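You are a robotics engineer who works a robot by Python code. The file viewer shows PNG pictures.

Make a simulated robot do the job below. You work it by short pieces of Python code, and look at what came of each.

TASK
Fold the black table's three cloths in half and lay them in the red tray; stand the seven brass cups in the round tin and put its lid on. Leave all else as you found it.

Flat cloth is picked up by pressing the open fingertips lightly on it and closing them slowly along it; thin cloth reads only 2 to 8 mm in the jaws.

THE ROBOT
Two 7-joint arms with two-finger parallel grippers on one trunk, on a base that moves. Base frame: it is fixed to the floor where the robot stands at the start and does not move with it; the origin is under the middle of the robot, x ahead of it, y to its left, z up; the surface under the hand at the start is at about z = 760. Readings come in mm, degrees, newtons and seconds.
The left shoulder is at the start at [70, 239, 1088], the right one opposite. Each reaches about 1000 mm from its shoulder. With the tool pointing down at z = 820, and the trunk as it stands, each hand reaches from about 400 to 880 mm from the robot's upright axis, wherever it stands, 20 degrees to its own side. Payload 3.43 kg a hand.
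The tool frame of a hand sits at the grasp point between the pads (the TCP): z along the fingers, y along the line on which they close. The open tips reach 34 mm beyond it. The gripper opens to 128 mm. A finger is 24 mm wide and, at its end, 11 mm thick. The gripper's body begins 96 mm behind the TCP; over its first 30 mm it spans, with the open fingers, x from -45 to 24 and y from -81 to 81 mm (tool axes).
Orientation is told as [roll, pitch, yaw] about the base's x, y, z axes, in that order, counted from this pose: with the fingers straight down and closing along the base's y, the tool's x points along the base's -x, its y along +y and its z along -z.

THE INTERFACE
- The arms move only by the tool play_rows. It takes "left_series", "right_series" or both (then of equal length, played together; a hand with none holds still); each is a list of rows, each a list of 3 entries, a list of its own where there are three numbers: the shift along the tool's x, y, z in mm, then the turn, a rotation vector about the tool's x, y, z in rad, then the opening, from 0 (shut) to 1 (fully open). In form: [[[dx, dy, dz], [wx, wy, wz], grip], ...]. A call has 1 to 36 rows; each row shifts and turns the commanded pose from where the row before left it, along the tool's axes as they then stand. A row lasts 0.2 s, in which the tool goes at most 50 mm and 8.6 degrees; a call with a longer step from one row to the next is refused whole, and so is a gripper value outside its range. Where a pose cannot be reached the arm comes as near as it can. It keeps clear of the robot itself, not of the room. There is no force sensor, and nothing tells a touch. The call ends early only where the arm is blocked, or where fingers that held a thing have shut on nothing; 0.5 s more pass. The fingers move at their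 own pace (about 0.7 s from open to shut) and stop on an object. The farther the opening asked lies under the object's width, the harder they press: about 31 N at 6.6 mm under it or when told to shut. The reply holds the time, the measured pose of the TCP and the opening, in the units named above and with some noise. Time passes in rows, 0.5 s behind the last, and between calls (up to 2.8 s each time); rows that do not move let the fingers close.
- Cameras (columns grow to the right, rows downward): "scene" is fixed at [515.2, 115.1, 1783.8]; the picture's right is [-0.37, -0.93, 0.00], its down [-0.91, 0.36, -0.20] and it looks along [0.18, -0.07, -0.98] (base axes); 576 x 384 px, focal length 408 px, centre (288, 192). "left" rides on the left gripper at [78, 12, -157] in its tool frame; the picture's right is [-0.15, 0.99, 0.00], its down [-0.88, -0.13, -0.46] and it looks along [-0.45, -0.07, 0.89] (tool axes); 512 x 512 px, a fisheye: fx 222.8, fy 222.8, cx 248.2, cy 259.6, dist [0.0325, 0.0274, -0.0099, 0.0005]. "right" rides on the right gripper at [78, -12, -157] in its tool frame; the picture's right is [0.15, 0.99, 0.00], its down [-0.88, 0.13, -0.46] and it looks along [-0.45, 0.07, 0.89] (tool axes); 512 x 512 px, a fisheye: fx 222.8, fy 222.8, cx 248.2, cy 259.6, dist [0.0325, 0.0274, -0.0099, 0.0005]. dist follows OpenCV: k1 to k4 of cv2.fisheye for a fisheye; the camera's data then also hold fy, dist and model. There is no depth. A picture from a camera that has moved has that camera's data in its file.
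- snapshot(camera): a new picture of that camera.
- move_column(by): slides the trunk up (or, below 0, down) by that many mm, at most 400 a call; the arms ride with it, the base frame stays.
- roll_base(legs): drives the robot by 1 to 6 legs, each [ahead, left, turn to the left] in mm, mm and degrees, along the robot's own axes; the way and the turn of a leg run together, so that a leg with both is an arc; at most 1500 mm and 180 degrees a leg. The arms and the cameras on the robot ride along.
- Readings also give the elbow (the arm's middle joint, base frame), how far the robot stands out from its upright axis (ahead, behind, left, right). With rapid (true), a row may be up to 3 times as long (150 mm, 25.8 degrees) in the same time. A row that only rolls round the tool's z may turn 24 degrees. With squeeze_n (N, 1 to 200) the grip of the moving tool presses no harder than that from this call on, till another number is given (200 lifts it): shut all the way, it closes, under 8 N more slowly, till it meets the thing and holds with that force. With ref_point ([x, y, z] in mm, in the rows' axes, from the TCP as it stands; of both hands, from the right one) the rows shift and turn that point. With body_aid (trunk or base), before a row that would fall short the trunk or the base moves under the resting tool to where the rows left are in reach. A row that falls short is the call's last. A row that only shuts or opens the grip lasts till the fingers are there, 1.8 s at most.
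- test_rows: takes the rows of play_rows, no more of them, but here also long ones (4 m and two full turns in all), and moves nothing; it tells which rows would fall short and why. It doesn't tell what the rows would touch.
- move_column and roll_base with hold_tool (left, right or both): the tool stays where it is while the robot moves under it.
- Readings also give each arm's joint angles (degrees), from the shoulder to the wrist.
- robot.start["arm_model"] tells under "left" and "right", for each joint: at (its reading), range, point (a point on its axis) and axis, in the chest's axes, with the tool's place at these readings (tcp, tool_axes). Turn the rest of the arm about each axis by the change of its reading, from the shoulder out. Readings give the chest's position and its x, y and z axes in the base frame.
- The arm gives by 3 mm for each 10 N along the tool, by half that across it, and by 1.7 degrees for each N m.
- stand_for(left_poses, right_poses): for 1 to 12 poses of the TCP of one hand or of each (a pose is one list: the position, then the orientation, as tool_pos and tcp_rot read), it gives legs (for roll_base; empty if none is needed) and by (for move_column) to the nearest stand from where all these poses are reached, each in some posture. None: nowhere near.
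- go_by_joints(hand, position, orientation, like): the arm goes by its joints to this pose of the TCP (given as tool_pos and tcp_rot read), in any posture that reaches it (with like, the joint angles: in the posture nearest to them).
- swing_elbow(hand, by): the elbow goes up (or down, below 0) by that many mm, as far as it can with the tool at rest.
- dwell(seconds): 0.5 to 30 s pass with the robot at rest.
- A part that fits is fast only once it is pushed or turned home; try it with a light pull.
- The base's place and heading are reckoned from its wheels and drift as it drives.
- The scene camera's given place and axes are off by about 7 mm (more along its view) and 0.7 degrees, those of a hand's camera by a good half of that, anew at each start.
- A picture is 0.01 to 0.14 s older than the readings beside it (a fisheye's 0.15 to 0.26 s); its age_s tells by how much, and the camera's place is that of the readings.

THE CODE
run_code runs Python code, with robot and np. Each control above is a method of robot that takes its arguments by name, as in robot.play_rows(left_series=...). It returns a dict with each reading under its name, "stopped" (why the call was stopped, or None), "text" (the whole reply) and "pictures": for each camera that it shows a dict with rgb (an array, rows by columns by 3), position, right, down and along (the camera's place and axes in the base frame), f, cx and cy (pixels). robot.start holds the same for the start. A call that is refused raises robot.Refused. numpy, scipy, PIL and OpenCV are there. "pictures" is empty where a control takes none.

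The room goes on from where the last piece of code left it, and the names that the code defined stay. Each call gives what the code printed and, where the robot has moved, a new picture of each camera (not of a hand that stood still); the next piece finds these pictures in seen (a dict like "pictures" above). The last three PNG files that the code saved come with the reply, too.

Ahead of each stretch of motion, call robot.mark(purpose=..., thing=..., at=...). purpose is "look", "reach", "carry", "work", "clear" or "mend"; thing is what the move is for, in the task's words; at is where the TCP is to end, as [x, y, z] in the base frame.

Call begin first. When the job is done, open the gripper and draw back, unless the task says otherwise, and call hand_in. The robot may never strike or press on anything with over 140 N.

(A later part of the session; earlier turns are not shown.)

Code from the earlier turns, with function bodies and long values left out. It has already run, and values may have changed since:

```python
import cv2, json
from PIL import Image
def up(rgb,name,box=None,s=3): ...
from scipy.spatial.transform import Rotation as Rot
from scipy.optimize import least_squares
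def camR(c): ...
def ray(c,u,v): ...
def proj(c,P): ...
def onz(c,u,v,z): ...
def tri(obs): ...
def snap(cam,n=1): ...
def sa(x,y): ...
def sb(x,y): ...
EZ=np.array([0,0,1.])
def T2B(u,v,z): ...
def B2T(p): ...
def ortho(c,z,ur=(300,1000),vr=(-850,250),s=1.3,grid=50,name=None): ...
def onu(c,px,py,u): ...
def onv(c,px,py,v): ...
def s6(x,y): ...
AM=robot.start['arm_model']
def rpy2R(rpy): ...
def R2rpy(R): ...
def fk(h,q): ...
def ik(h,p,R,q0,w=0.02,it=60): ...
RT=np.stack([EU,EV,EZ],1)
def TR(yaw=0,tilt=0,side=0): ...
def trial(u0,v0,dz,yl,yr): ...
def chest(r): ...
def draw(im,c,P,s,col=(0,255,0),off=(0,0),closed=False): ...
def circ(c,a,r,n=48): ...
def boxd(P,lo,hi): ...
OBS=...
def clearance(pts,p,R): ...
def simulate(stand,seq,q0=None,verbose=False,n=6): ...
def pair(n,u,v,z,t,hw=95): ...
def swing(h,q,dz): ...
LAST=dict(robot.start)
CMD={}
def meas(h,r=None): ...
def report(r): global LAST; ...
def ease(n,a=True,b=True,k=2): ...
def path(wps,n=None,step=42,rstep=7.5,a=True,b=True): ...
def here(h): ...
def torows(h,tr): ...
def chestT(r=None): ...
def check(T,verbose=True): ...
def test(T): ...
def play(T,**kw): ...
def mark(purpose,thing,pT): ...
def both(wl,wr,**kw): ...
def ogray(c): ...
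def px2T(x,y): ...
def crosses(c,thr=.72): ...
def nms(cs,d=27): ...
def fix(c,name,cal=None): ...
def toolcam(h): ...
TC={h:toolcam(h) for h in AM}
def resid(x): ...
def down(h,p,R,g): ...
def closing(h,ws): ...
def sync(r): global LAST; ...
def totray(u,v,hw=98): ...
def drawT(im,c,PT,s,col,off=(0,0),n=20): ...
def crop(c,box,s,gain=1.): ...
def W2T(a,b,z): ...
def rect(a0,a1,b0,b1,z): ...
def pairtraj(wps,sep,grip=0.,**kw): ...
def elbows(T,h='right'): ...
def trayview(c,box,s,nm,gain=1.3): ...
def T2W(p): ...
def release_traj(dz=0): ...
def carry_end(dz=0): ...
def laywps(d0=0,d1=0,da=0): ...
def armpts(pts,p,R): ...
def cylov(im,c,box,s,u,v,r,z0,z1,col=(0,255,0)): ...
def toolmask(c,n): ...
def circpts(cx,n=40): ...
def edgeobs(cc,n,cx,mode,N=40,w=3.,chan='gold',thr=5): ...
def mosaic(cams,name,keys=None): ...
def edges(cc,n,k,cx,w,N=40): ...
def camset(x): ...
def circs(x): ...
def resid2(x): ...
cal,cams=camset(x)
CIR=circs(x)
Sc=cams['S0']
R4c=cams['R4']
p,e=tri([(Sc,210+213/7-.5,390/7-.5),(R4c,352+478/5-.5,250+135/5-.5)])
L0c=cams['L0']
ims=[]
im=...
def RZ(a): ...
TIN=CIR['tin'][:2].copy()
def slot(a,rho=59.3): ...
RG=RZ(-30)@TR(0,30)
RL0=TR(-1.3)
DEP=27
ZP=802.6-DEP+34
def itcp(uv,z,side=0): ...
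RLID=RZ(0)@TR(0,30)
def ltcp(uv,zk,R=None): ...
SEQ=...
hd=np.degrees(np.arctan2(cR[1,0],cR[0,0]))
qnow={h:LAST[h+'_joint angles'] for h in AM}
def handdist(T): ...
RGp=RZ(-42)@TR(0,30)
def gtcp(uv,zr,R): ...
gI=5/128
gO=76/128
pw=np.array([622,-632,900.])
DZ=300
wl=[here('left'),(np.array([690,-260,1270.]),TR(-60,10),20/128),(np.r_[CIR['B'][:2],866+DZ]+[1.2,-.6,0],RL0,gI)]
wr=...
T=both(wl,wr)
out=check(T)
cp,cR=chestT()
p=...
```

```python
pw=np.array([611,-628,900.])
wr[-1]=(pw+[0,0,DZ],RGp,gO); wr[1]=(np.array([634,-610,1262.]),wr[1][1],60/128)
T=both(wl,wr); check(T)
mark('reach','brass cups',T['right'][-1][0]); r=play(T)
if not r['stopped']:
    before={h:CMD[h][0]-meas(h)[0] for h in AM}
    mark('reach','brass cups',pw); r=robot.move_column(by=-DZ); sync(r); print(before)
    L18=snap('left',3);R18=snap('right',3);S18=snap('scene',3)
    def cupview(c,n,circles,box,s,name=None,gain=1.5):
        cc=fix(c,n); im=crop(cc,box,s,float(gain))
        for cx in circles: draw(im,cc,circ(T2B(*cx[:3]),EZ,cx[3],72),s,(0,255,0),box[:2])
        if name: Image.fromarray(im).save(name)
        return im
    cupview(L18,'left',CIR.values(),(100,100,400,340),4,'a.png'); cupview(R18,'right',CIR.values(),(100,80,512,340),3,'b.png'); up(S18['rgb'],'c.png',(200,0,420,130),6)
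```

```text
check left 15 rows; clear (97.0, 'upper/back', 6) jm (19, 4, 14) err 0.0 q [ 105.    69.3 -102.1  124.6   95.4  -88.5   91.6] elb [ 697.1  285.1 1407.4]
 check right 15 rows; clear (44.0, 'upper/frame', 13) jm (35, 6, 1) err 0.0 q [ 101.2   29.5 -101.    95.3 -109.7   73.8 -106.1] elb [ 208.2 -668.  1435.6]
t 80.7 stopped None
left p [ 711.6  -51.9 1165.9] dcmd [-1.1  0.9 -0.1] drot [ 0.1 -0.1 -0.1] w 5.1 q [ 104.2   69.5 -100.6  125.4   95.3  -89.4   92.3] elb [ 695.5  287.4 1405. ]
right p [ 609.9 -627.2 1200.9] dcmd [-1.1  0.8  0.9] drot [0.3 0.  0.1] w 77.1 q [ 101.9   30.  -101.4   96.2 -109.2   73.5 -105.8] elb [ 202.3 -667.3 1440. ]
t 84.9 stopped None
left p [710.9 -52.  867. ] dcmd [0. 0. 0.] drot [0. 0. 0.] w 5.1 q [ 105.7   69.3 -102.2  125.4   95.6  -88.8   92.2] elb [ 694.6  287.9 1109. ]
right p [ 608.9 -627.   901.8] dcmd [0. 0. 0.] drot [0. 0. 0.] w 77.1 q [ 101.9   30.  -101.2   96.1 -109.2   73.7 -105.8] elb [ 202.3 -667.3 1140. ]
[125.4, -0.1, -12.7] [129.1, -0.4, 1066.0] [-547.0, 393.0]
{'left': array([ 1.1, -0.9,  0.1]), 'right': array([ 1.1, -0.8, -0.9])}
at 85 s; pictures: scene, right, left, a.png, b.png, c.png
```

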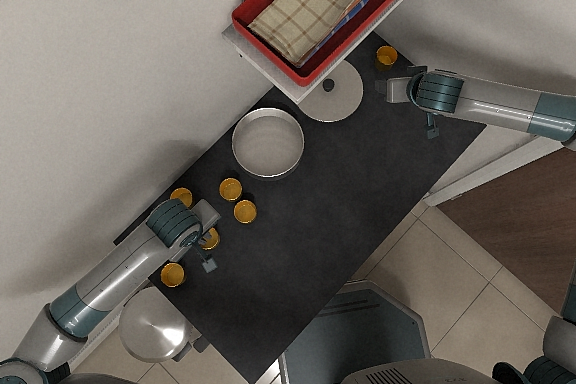

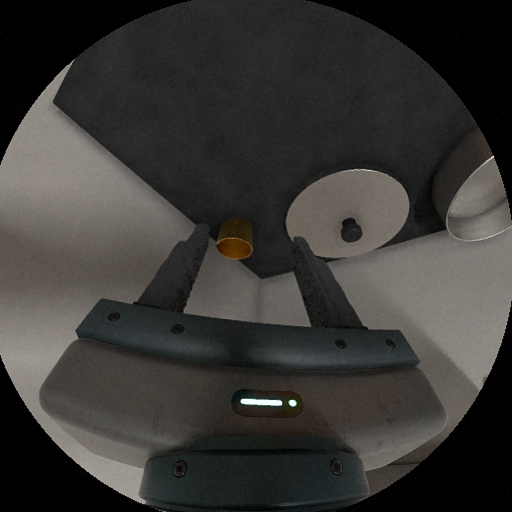

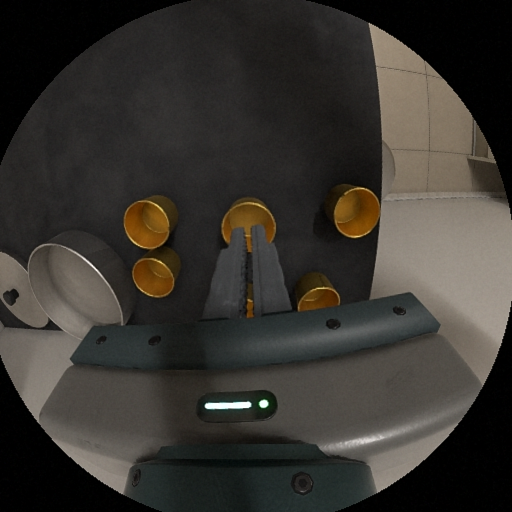

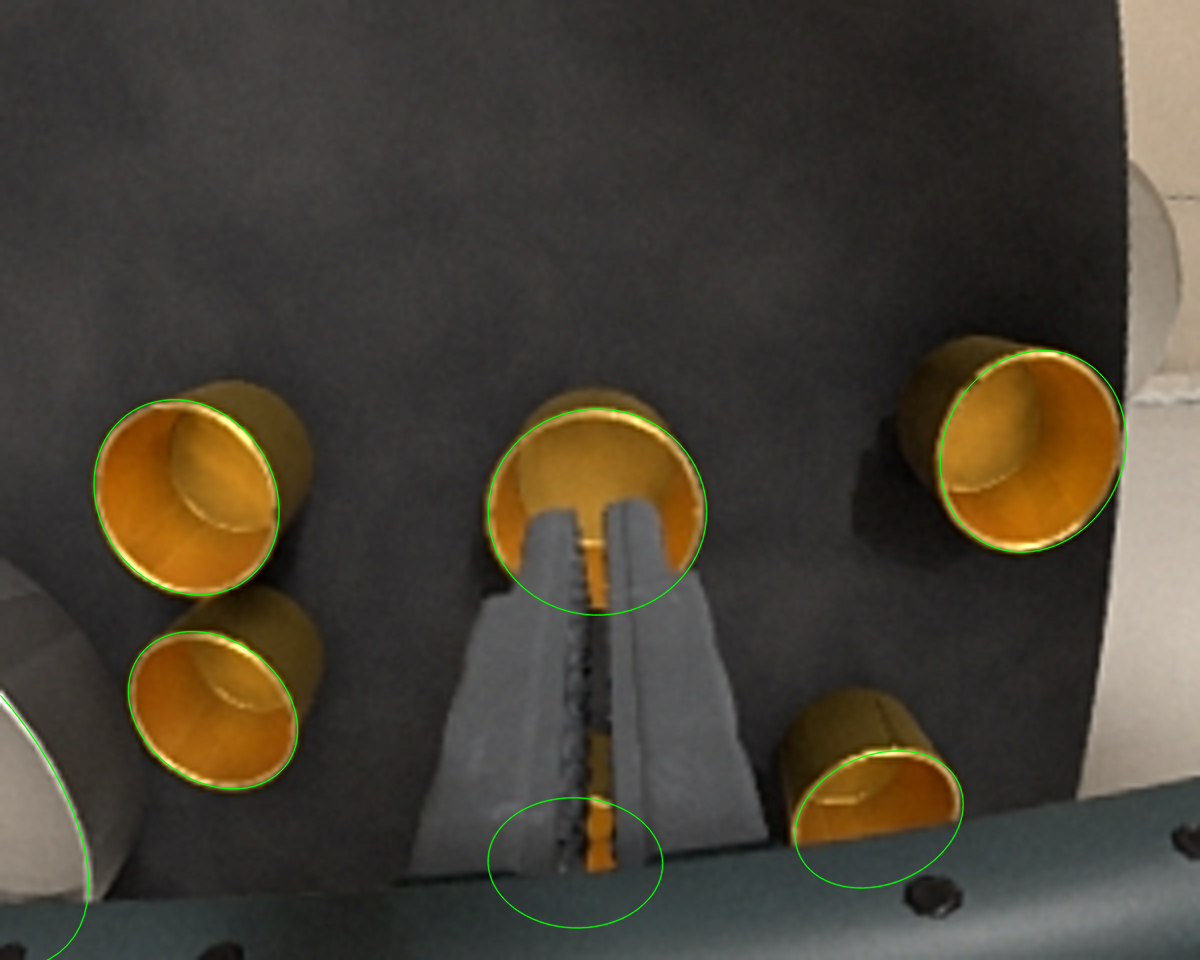

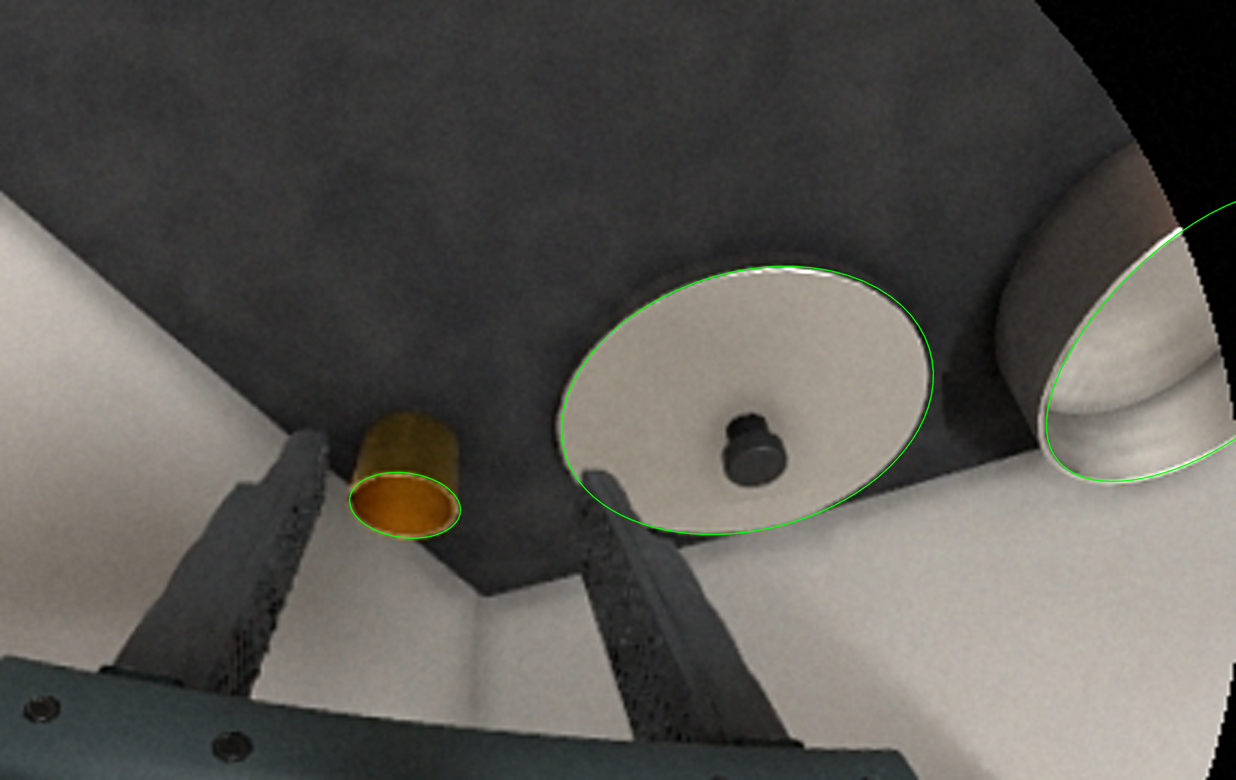

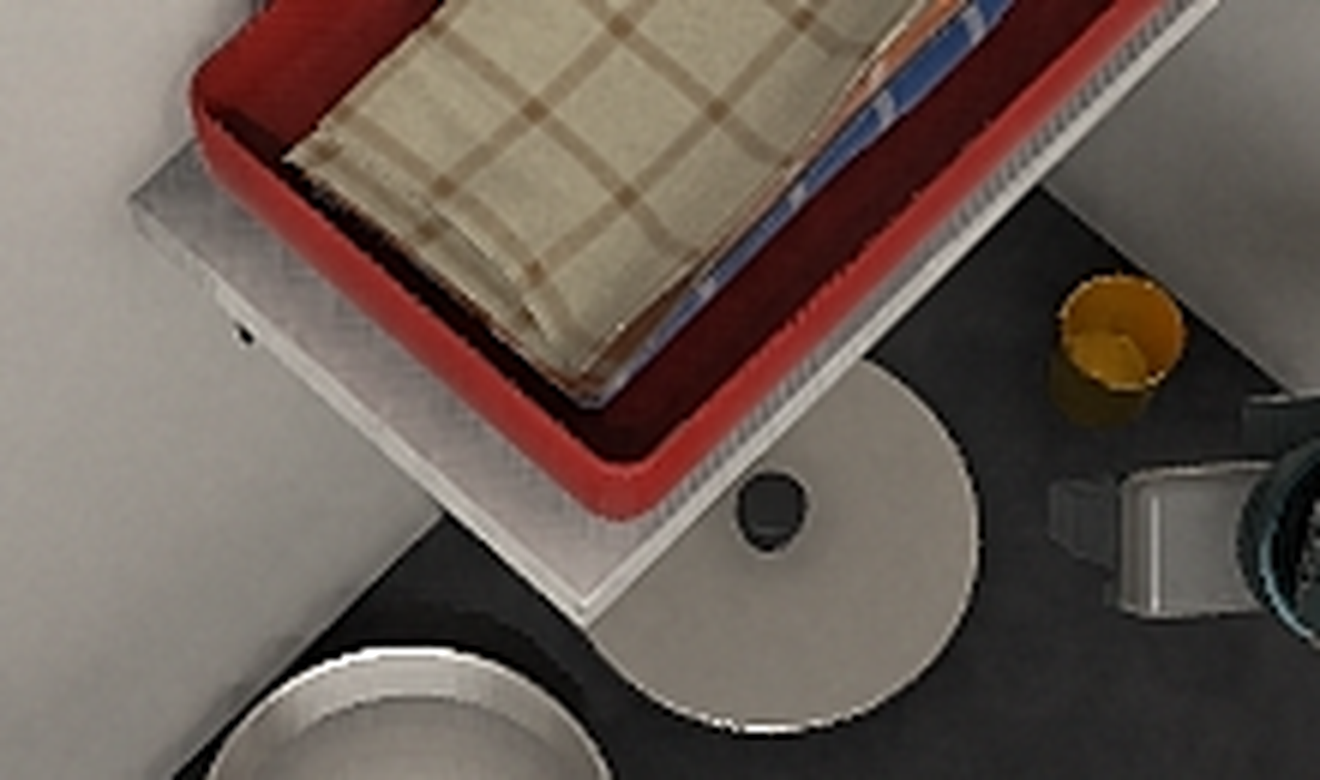

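```python
pG=gtcp(CIR['G'][:2],802.6,RGp); pB=np.r_[CIR['B'][:2],ZP]
wr=[here('right'),(pG-RGp[:,2]*50+[0,0,0],RGp,gO),(pG,RGp,gO)]
wl=[here('left'),(pB+[0,0,35],RL0,gI),(pB,RL0,gI)]
T=both(wl,wr,step=30); check(T); handdist(T)
mark('reach','brass cups',pG); r=play(T)
L19=snap('left',2);R19=snap('right',2)
cupview(L19,'left',CIR.values(),(170,170,330,320),6,'a.png'); cupview(R19,'right',CIR.values(),(170,170,330,320),6,'b.png')
```

```text
check left 8 rows; clear (124.0, 'conn/back', 2) jm (19, 4, 0) err 0.0 q [  99.7   68.8 -105.5  124.6   89.2  -82.8   92.3] elb [ 699.6  283.2 1088.5]
 check right 8 rows; clear (15.0, 'body/side', 7) jm (42, 6, 0) err 0.0 q [  92.    21.4 -102.2   66.3 -108.6   61.6 -123.7] elb [ 263.8 -638.1 1074.3]
 hands (391, 'body', 'body', 0)
t 87.0 stopped None
left p [711.4 -53.1 808.9] dcmd [-0.2 -0.9 -0.7] drot [ 0.1 -0.1 -0.1] w 5.1 q [  99.    69.1 -104.3  125.4   88.9  -83.4   92.8] elb [ 698.3  283.9 1087. ]
right p [ 685.6 -715.1  816.2] dcmd [ 0.1 -0.4 -0.7] drot [-0.1 -0.1  0.1] w 77.1 q [  92.1   22.1 -101.8   68.  -109.5   61.9 -122.7] elb [ 258.6 -642.  1075. ]
at 87 s; pictures: scene, right, left, a.png, b.png
```

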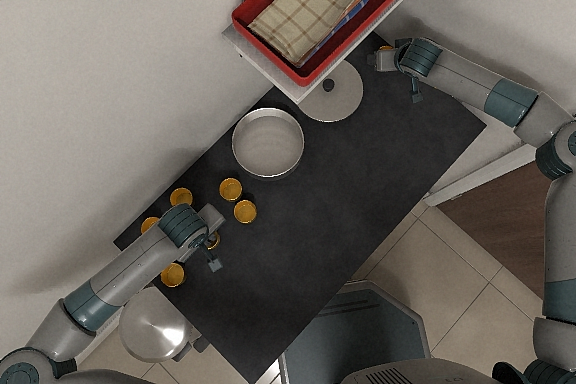

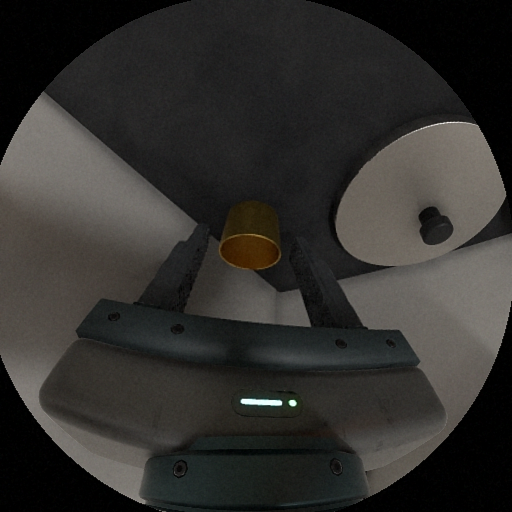

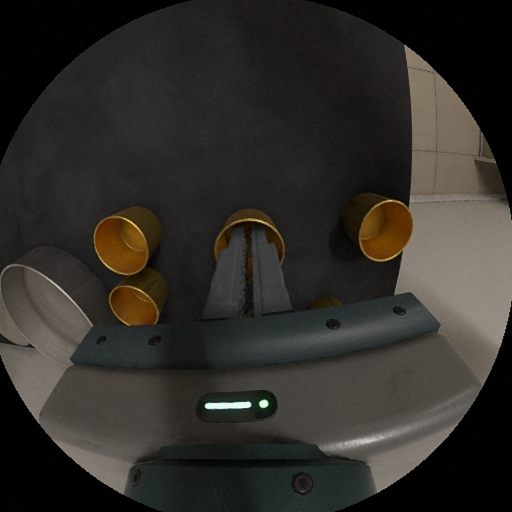

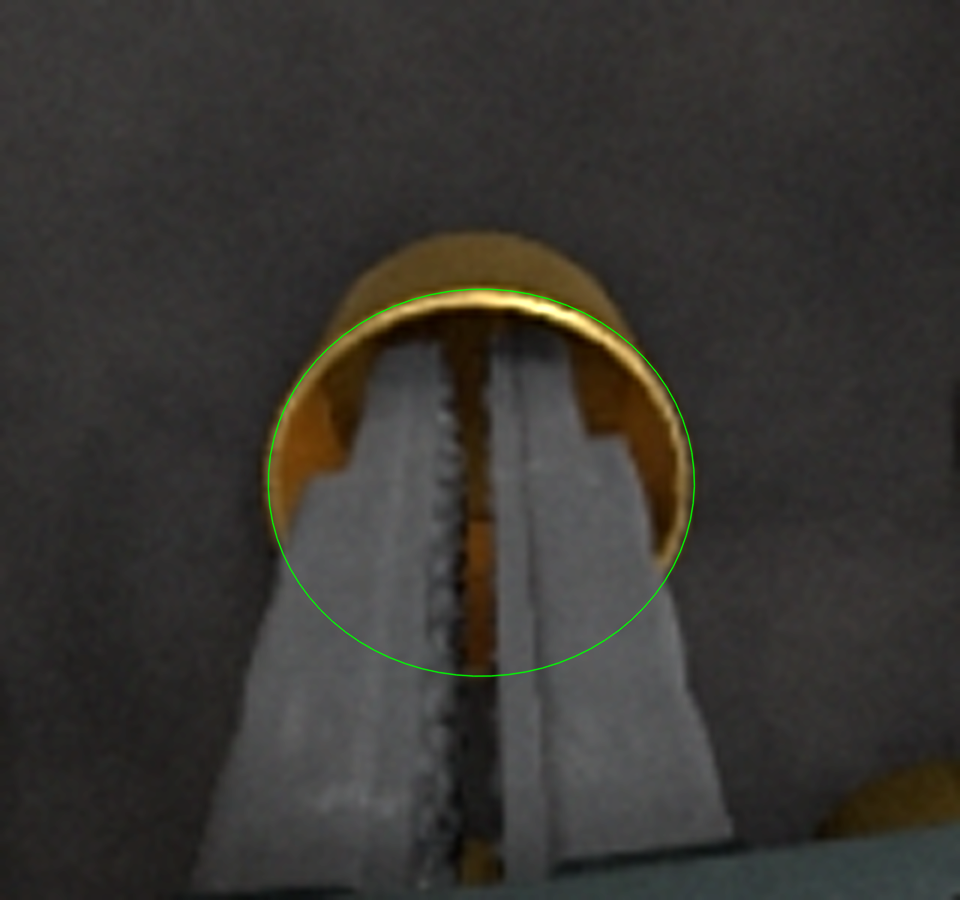

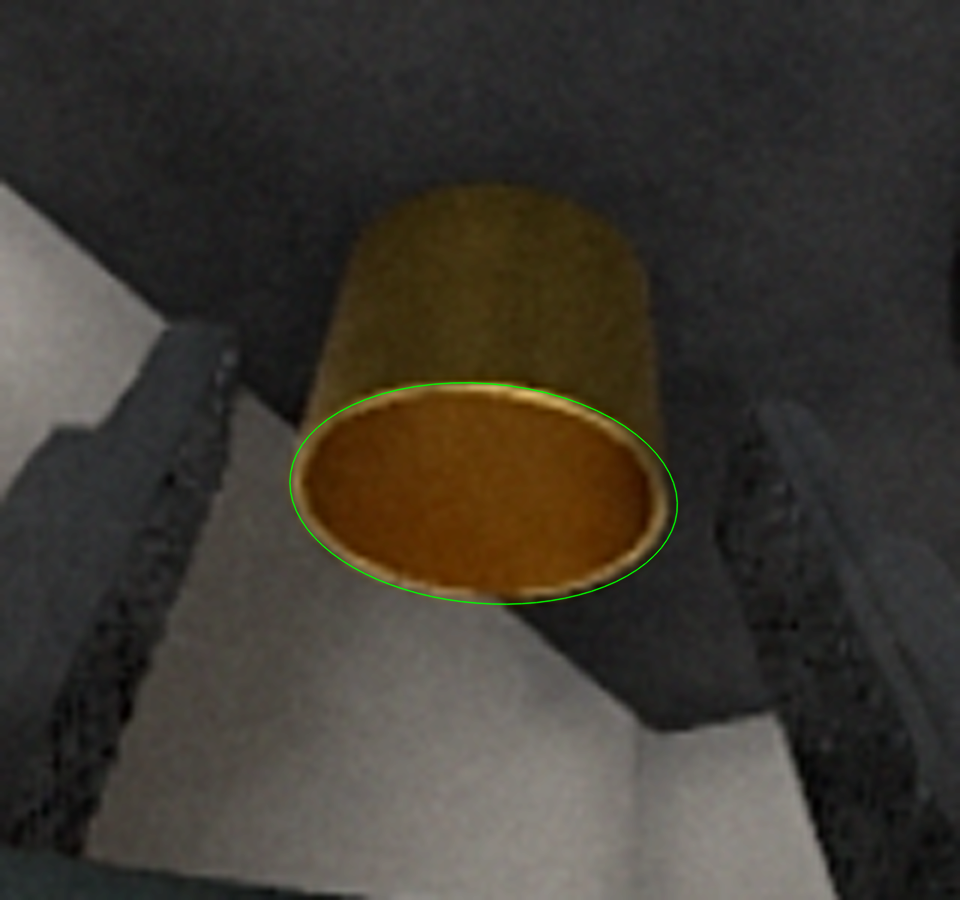

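```python
mark('reach','brass cups',pG)
r=play({'left':closing('left',[16,28]),'right':closing('right',[60,47])})
L20=snap('left',2);R20=snap('right',2)
cupview(L20,'left',CIR.values(),(170,170,330,320),6,'a.png'); cupview(R20,'right',CIR.values(),(170,170,330,320),6,'b.png')
```

```text
t 92.6 stopped None
left p [711.3 -52.4 808.8] dcmd [-0.3 -0.2 -0.8] drot [ 0.1 -0.  -0.1] w 20.7 q [  99.    69.2 -104.3  125.5   88.9  -83.4   92.7] elb [ 698.7  284.8 1087. ]
right p [ 685.5 -715.3  816. ] dcmd [-0.  -0.6 -0.9] drot [-0.2  0.   0.2] w 54.6 q [  92.1   22.  -101.8   67.8 -109.4   62.1 -122.9] elb [ 260.  -641.5 1075. ]
at 94 s; pictures: scene, right, left, a.png, b.png
```

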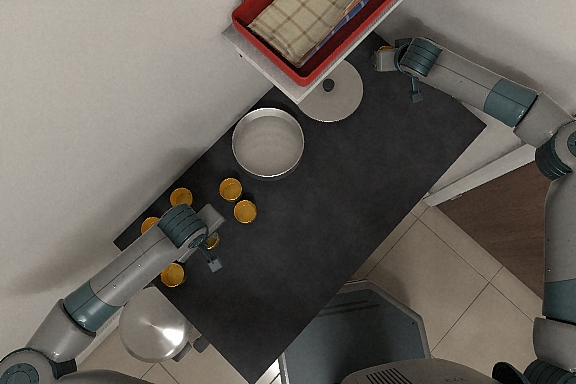

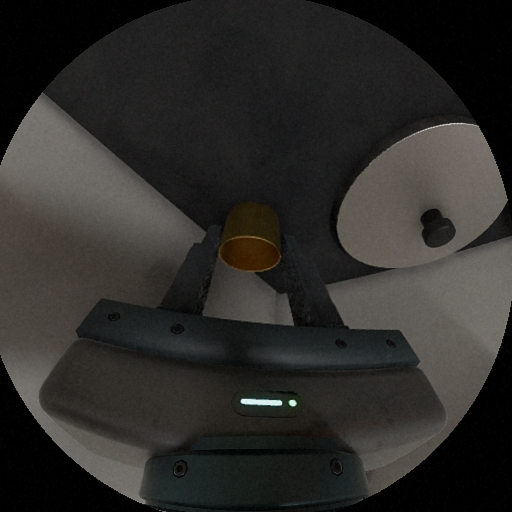

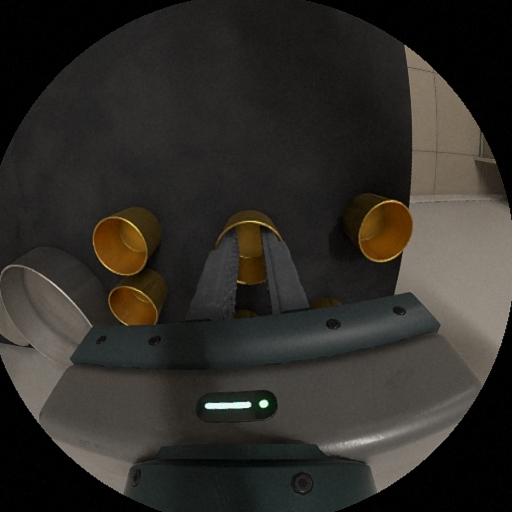

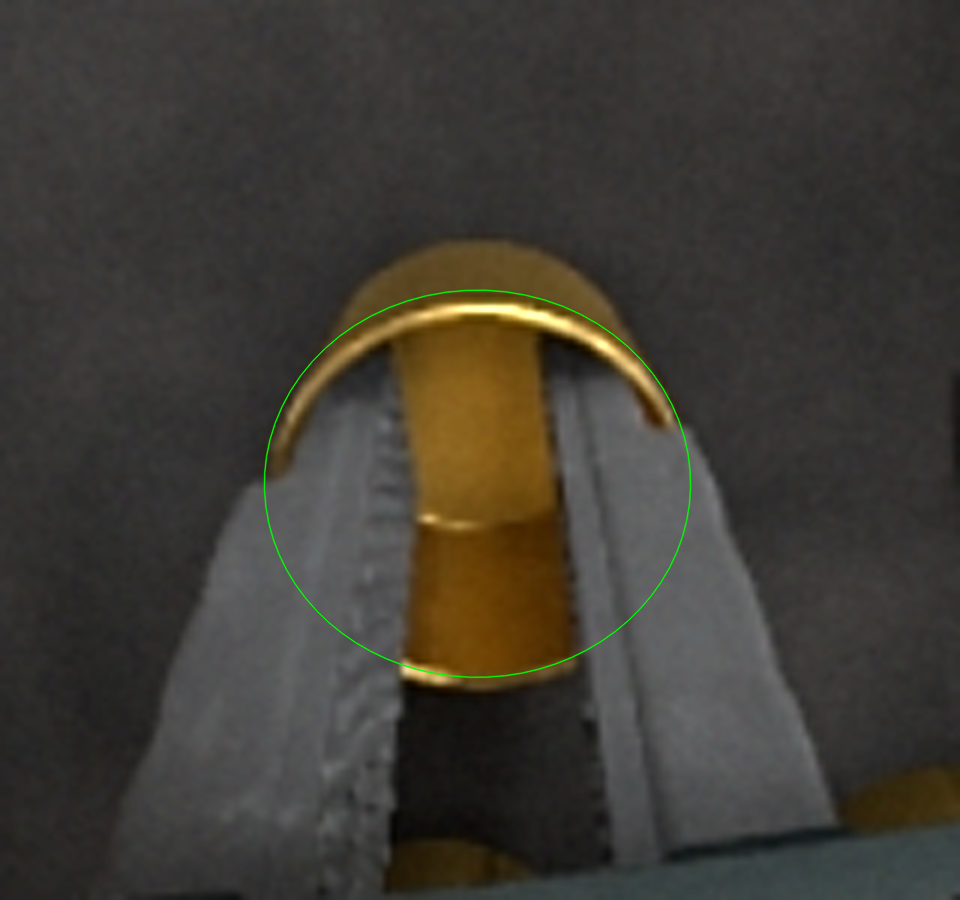

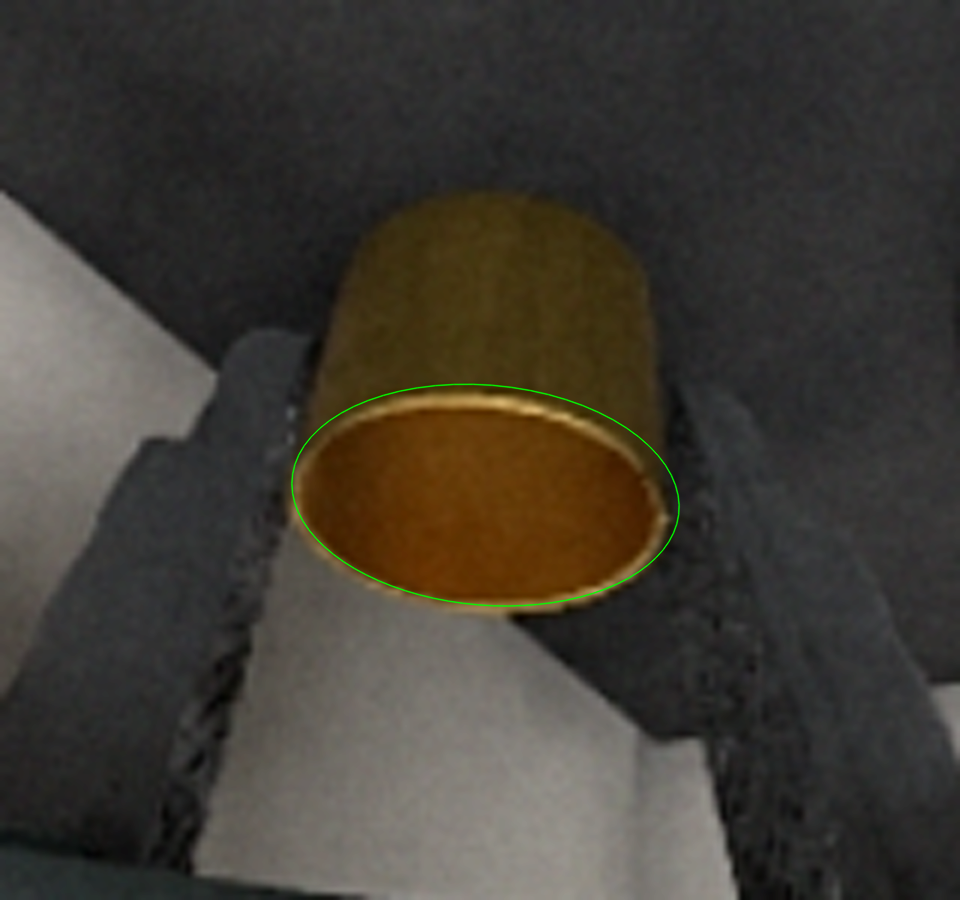

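```python
def fmask(n,g):
    m=toolmask(None,n); tc=fix(TC[n],n)
    for s in (-1,1):
        for (z0,z1,th) in ((35,-4,12.5),(-3,-95,19)):
            P=np.array([[x,s*(g/2+y),z] for x in(-13,13.5) for y in(-1,th) for z in(z0,z1)]); cv2.fillConvexPoly(m,cv2.convexHull(np.round(proj(tc,P)).astype(np.int32)),0)
    return cv2.erode(m,np.ones((3,3),np.uint8))
def fit1(c,n,kind,cx,g=None,free=(0,1),ws=(4,2,1.5),N=48,keep=None):
    cc=fix(c,n); cx=np.array(cx,float); free=list(free); m=fmask(n,g) if (n!='scene' and g is not None) else None
    for w in ws:
        o=edges(cc,n,kind,cx,w,N)
        if m is not None: o=[q for q in o if m[int(round(q[1][1])),int(round(q[1][0]))]]
        if keep: o=[q for q in o if keep(q[0])]
        if len(o)<6: return None,0,0
        t,q,nr=[np.array([a[i] for a in o]) for i in range(3)]
        def f(y):
            z=cx.copy(); z[free]=y; PP=np.stack([z[0]+z[3]*np.cos(t),z[1]+z[3]*np.sin(t),z[2]+0*t],1); return np.sum((proj(cc,PP@RT.T)-q)*nr,1)
        s=least_squares(f,cx[free],loss='soft_l1',f_scale=.3); cx[free]=s.x
    return cx,len(o),round(float(np.median(np.abs(s.fun))),2)
for nm,c,n,g,ks in (('L18',L18,'left',5,'ABEF tin'),('L19',L19,'left',5,'ABEF tin'),('L20',L20,'left',21,'ABEF tin'),('R18',R18,'right',77,'G lid tin'),('R19',R19,'right',77,'G lid'),('R20',R20,'right',55,'G lid')):
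    ks=list(ks.split()[0])+ks.split()[1:]
    print(nm,c['position'],[(k,(lambda z:(z[0][:2]-CIR[k][:2],z[1],z[2]) if z[0] is not None else None)(fit1(c,n,k,CIR[k],g))) for k in ks])
L21=snap('left',2);R21=snap('right',2)
for nm,c,n,g,ks in (('L21',L21,'left',21,'ABEF tin'),('R21',R21,'right',55,'G lid')):
    ks=list(ks.split()[0])+ks.split()[1:]
    print(nm,c['position'],[(k,(lambda z:(z[0][:2]-CIR[k][:2],z[1],z[2]) if z[0] is not None else None)(fit1(c,n,k,CIR[k],g))) for k in ks])
print(LAST['robot x, y, heading'],LAST['chest position'])
```

```text
L18 [ 588.4  237.1 1025.2] [('A', (array([-0.5, -1.6]), 47, 0.2)), ('B', (array([-0.4, -0.5]), 30, 0.14)), ('E', (array([ 0.1, -0.1]), 48, 0.19)), ('F', (array([ 0.4, -0. ]), 48, 0.16)), ('tin', (array([ 0.1, -0.9]), 67, 0.16))]
L19 [589.4 236.1 967.2] [('A', (array([-0.1, -1.3]), 48, 0.26)), ('B', (array([-0.1, -0.4]), 25, 0.11)), ('E', (array([ 0.1, -0.3]), 31, 0.14)), ('F', (array([ 0.7, -0.2]), 48, 0.15)), ('tin', (array([ 0.3, -2. ]), 35, 0.13))]
L20 [589.3 236.7 967.2] [('A', (array([ 0.3, -1. ]), 48, 0.23)), ('B', (array([ 1.4, -0.2]), 13, 0.09)), ('E', (array([ 0.5, -1. ]), 30, 0.18)), ('F', (array([ 0.9, -0.9]), 48, 0.19)), ('tin', (array([ 0.5, -3.4]), 36, 0.15))]
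R18 [ 677.7 -274.5  998.8] [('G', (array([-0.7, -0.5]), 47, 0.13)), ('lid', (array([-0.4, -2.5]), 76, 0.25)), ('tin', (array([-0.6, -2.8]), 37, 0.11))]
R19 [ 784.3 -321.   912.4] [('G', (array([-1.2, -0.2]), 43, 0.47)), ('lid', (array([-0.2, -1.9]), 49, 0.51))]
R20 [ 784.4 -321.   912.6] [('G', (array([ 1.1, -1.8]), 27, 0.14)), ('lid', (array([ 1.4, -1.8]), 63, 0.15))]
L21 [589.3 236.7 967.2] [('A', (array([ 0.3, -1. ]), 48, 0.24)), ('B', (array([ 1.4, -0.2]), 13, 0.12)), ('E', (array([ 0.5, -1. ]), 30, 0.17)), ('F', (array([ 0.9, -0.9]), 48, 0.16)), ('tin', (array([ 0.5, -3.3]), 36, 0.16))]
R21 [ 784.4 -321.   912.6] [('G', (array([ 1.2, -1.7]), 28, 0.13)), ('lid', (array([ 1.4, -1.8]), 63, 0.17))]
[125.4, -0.1, -12.7] [129.5, -0.4, 1066.1]
at 96 s; pictures: none, as the robot has not moved
```

```python
def Rg(hd): return RZ(hd)@TR(0,30)
gG=47/128; gH=28/128
wr=[here('right')]+[(gtcp(uv,z,Rg(hd)),Rg(hd),gG) for uv,z,hd in (([696,-719],826,-42),([720,-620],858,-39),([768,-430],864,-34),([792,-362],862,-32),(slot(-32,50),846,-32),(slot(-32,57),810,-32))]
tr=path(wr,step=36)
tl=path([here('left'),(pB+[0,0,58],RL0,gH)],n=8); tl+= [tl[-1]]*(len(tr)-len(tl))
T={'left':tl,'right':tr}; check(T); handdist(T); test(T)
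mark('carry','brass cups',tr[-1][0]); r=play(T)
L22=snap('left',2);R22=snap('right',3)
def heldcup(h,R0_,off): p,R=meas(h); return np.r_[p+R@off,28.1]
cupview(L22,'left',list(CIR.values())+[np.r_[meas('left')[0]+[0,0,-6.3],28.1]],(170,170,330,320),6,'a.png'); cupview(R22,'right',[CIR['tin'],heldcup('right',None,[-6,0,20])],(130,100,400,330),5,'b.png')
print(fit1(R22,'right','tin',CIR['tin'],55),fit1(R22,'right','G',heldcup('right',None,[-6,0,20]),55,free=(0,1)),slot(-32,57))
```

```text
check left 15 rows; clear (124.0, 'conn/back', 0) jm (19, 4, 0) err 0.0 q [ 104.5   69.  -101.2  124.4   95.6  -89.1   91.8] elb [ 697.2  285.8 1105.7]
 check right 15 rows; clear (6.0, 'fore/shelf', 10) jm (13, 2, 13) err 0.0 q [  92.8  -10.1 -101.5   64.8 -111.7   70.6 -104.7] elb [ 412.6 -458.5 1080.7]
 hands (100, 'body', 'body', 12)
 test: every row is in reach
t 102.6 stopped None
left p [711.5 -52.4 866.3] dcmd [-0.  -0.2 -1.3] drot [ 0.1 -0.  -0.1] w 20.7 q [ 105.7   69.  -102.2  125.2   95.7  -88.9   92.3] elb [ 696.   286.1 1109. ]
right p [ 802.9 -353.2  822.9] dcmd [ 1.4 -0.4 -1.4] drot [ 0.  -0.1 -0.1] w 54.6 q [  93.1   -9.6 -101.4   66.  -112.1   70.7 -103.8] elb [ 410.6 -461.8 1082. ]
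(array([ 766.9, -331.8,  809.9,   90. ]), 71, 0.51) (array([ 818.9, -364. ,  808.6,   28.1]), 18, 0.12) [ 814.4 -360.9]
at 104 s; pictures: scene, right, left, a.png, b.png
```

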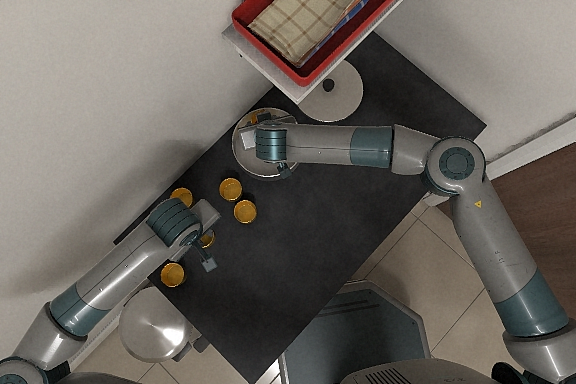

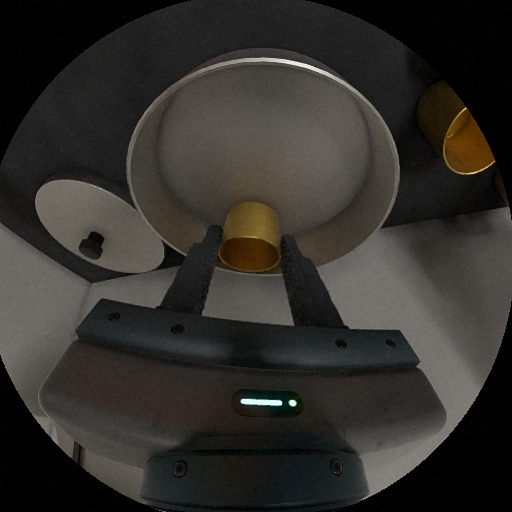

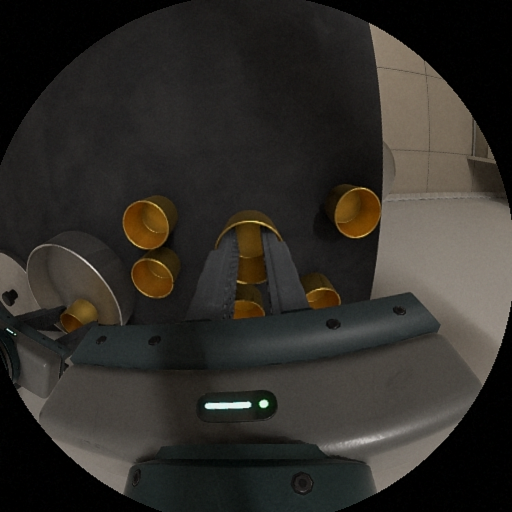

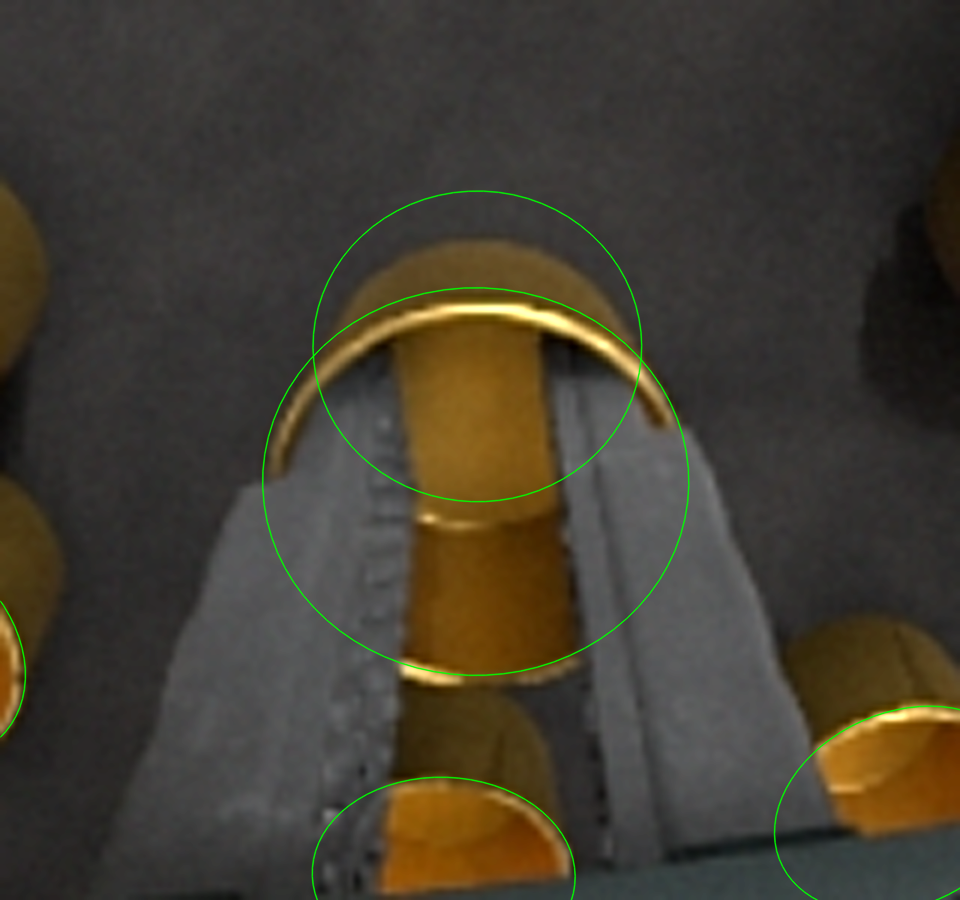

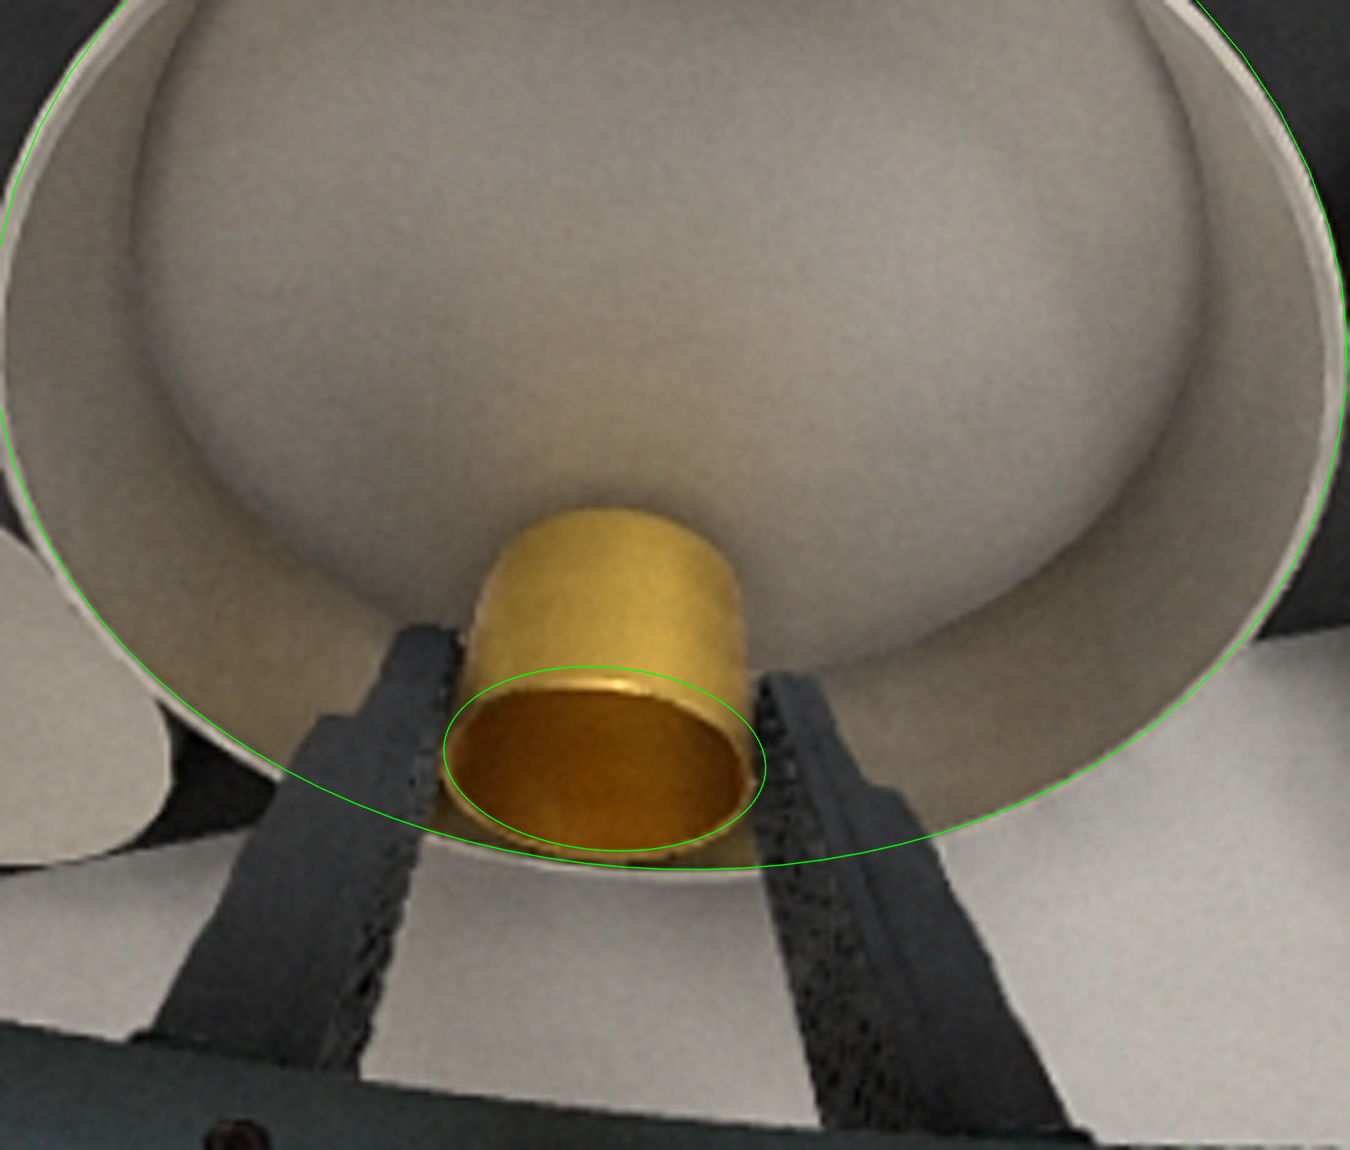

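```python
t,n_,e=fit1(R22,'right','tin',CIR['tin'],55,free=(0,1,2)); print(t,n_,e)
t2=fit1(R22,'right','tin',CIR['tin'],55,free=(0,1,3)); print(t2)
dzc=t[2]-CIR['tin'][2]
for zc in (809.5+dzc,):
    c_,n_,e=fit1(R22,'right','G',[817,-363,zc,27.9],55); print(c_,n_,e,'rel',c_[:2]-t[:2],np.linalg.norm(c_[:2]-t[:2]))
print(fit1(R22,'right','G',[817,-363,809,27.9],55,free=(0,1,2)))
tl_=fit1(L22,'left','tin',CIR['tin'],21); print(tl_)
cl_=fit1(L22,'left','G',[817,-363,809.5,28],21); print(cl_)
cupview(L22,'left',[tl_[0]]+([cl_[0]] if cl_[0] is not None else []),(20,225,140,345),9,'a.png')
cupview(R22,'right',[t,c_,np.r_[t[:3],88.5]],(200,190,310,290),10,'b.png')
print(fit1(L22,'left','B',np.r_[meas('left')[0]+[0,0,-6.3],28.1],21)[0]-np.r_[meas('left')[0],0])
```

```text
[ 767.  -331.8  810.6   90. ] 71 0.33
(array([ 767.6, -332. ,  809.9,   90.5]), 71, 0.33)
[ 816.5 -362.7  810.2   27.9] 18 0.11 rel [ 49.6 -31. ] 58.433010138201205
(array([ 817.4, -363.2,  809.7,   27.9]), 18, 0.12)
(array([ 766.5, -333.3,  809.9,   90. ]), 60, 0.12)
(array([ 817.7, -364.5,  809.5,   28. ]), 16, 0.14)
[ 1.7  0.  -6.3 28.1]
at 104 s; pictures: a.png, b.png
```

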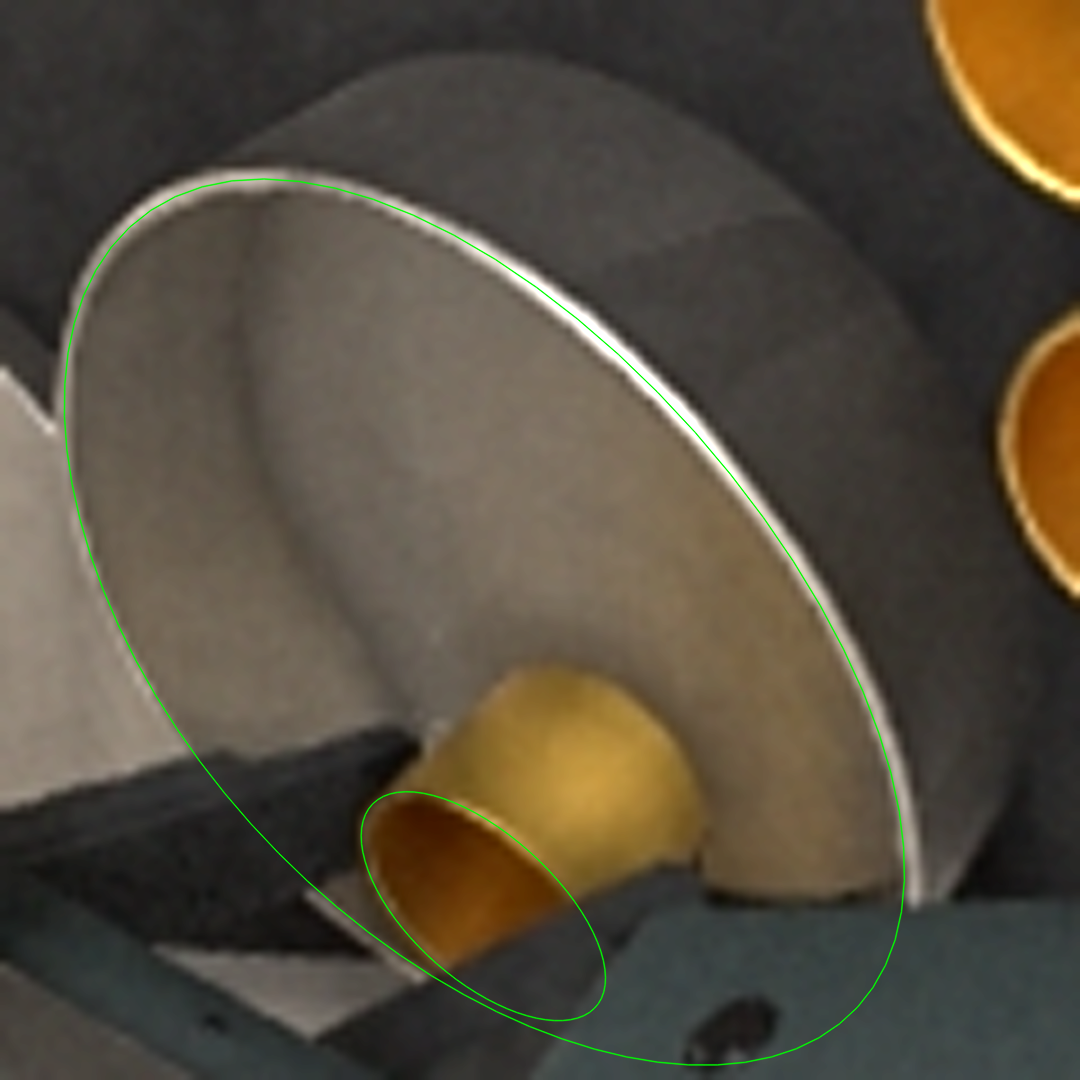

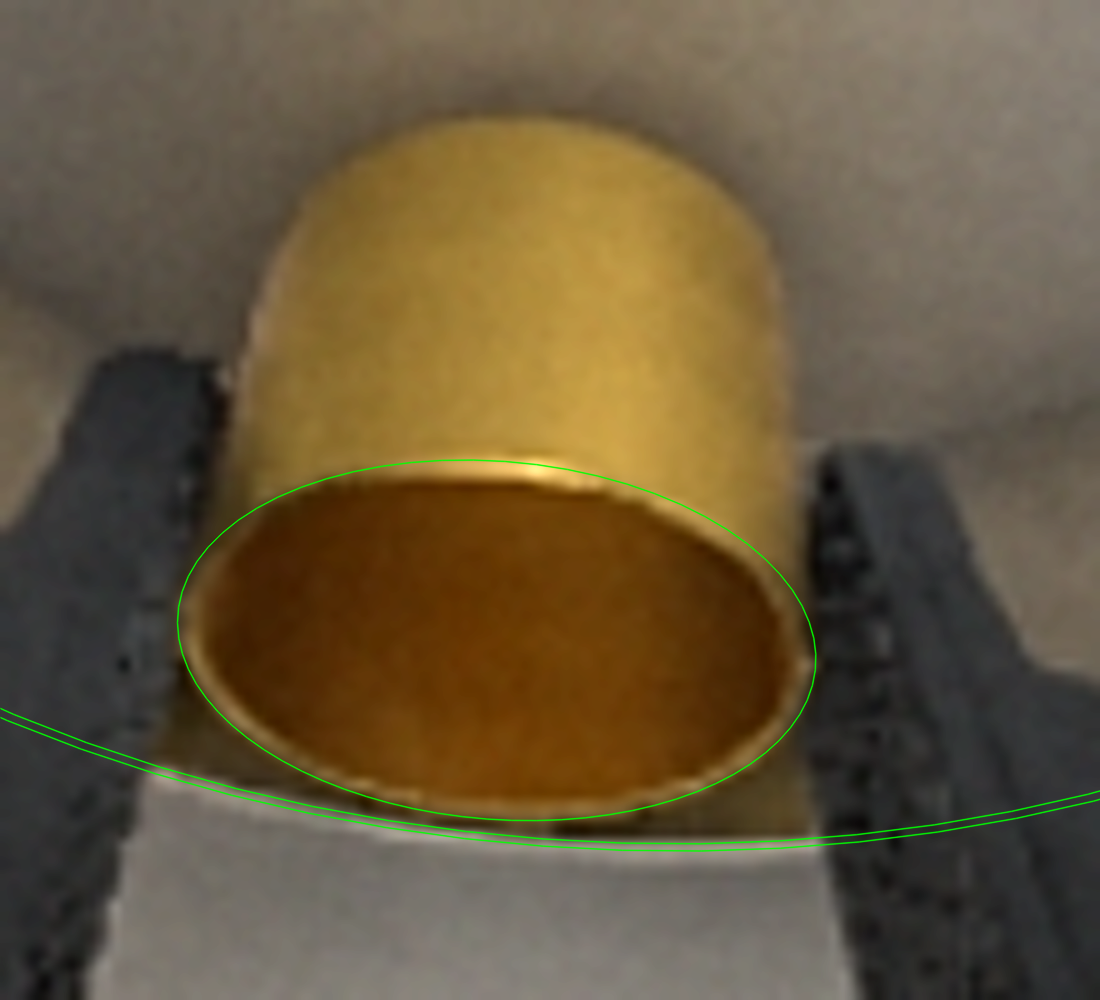

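```python
def safe(T,minc=10,minh=25):
    out=check(T); ok=all(o[0][0]>=minc and o[1][0]>=4 for o in out.values()); ok&=handdist(T)>=minh
    if not ok: print('NOT SAFE')
    return ok
p,R,g=here('right'); pd=p+[0,0,-4.6]
mark('carry','brass cups',pd); r=play({'right':[(p+[0,0,-3],R,g),(pd,R,g)]})
RLID=RZ(-20)@TR(0,35); gK=52/128
wr=[(pd,R,64/128),(pd-R[:,2]*45,R,64/128),(np.array([738,-345,878.]),RZ(-30)@TR(0,33),60/128),(np.array([685,-470,876.]),RZ(-24)@TR(0,35),gK),(np.array([680,-615,862.]),RLID,gK)]
T={'right':[(pd,R,64/128)]+path(wr,step=40)}
if safe(T):
    mark('clear','brass cups',wr[-1][0]); r=play(T)
    S23=snap('scene',4); L23=snap('left',2)
    def tinstate(S,cups,name='c.png'):
        t=fit1(S,'scene','tin',CIR['tin'])[0]; out={}
        for k,uv in cups.items():
            c_=fit1(S,'scene','A',[uv[0],uv[1],805.3,28.1],ws=(2.5,1.5,1.2))[0]; out[k]=c_; d=c_[:2]-t[:2]
            print(k,c_[:2],'rho',round(np.linalg.norm(d),1),'ang',round(np.degrees(np.arctan2(d[1],d[0])),1))
        print('tin',t[:2]); cupview(S,'scene',[t]+list(out.values()),(222,98,314,190),10,name,1.2); return t,out
    INT={'G':slot(-32)}; tinstate(S23,INT)
```

```text
t 104.6 stopped None
left p [711.4 -52.3 866.4] dcmd [-0.1 -0.2 -1.2] drot [ 0.1 -0.  -0.1] w 20.7 q [ 105.7   69.  -102.2  125.2   95.7  -88.9   92.3] elb [ 696.   286.1 1109. ]
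right p [ 803.  -353.1  820. ] dcmd [ 1.5 -0.2  0.3] drot [-0.  -0.2  0.1] w 54.6 q [  92.9   -9.7 -101.6   66.  -112.4   70.6 -103.7] elb [ 410.6 -461.8 1080. ]
 check right 13 rows; clear (40.0, 'fore/shelf', 2) jm (13, 2, 0) err 0.0 q [  97.    26.5 -103.2   86.8 -110.    55.5 -128.7] elb [ 230.4 -656.2 1108.4]
 hands (91, 'body', 'body', 3)
t 108.1 stopped None
left p [711.5 -52.4 866.3] dcmd [-0.1 -0.3 -1.3] drot [ 0.1 -0.  -0.1] w 21.3 q [ 105.6   69.2 -102.2  125.1   95.7  -88.9   92.1] elb [ 695.5  287.4 1108. ]
right p [ 681.2 -615.4  861.1] dcmd [ 1.2 -0.4 -0.9] drot [-0.3  0.2  0.2] w 51.9 q [  97.1   26.6 -102.9   87.5 -110.6   56.2 -128.3] elb [ 229.  -657.8 1108. ]
G [ 816.3 -360.9] rho 58.6 ang -31.1
tin [ 766.  -330.7]
at 109 s; pictures: scene, right, c.png
```

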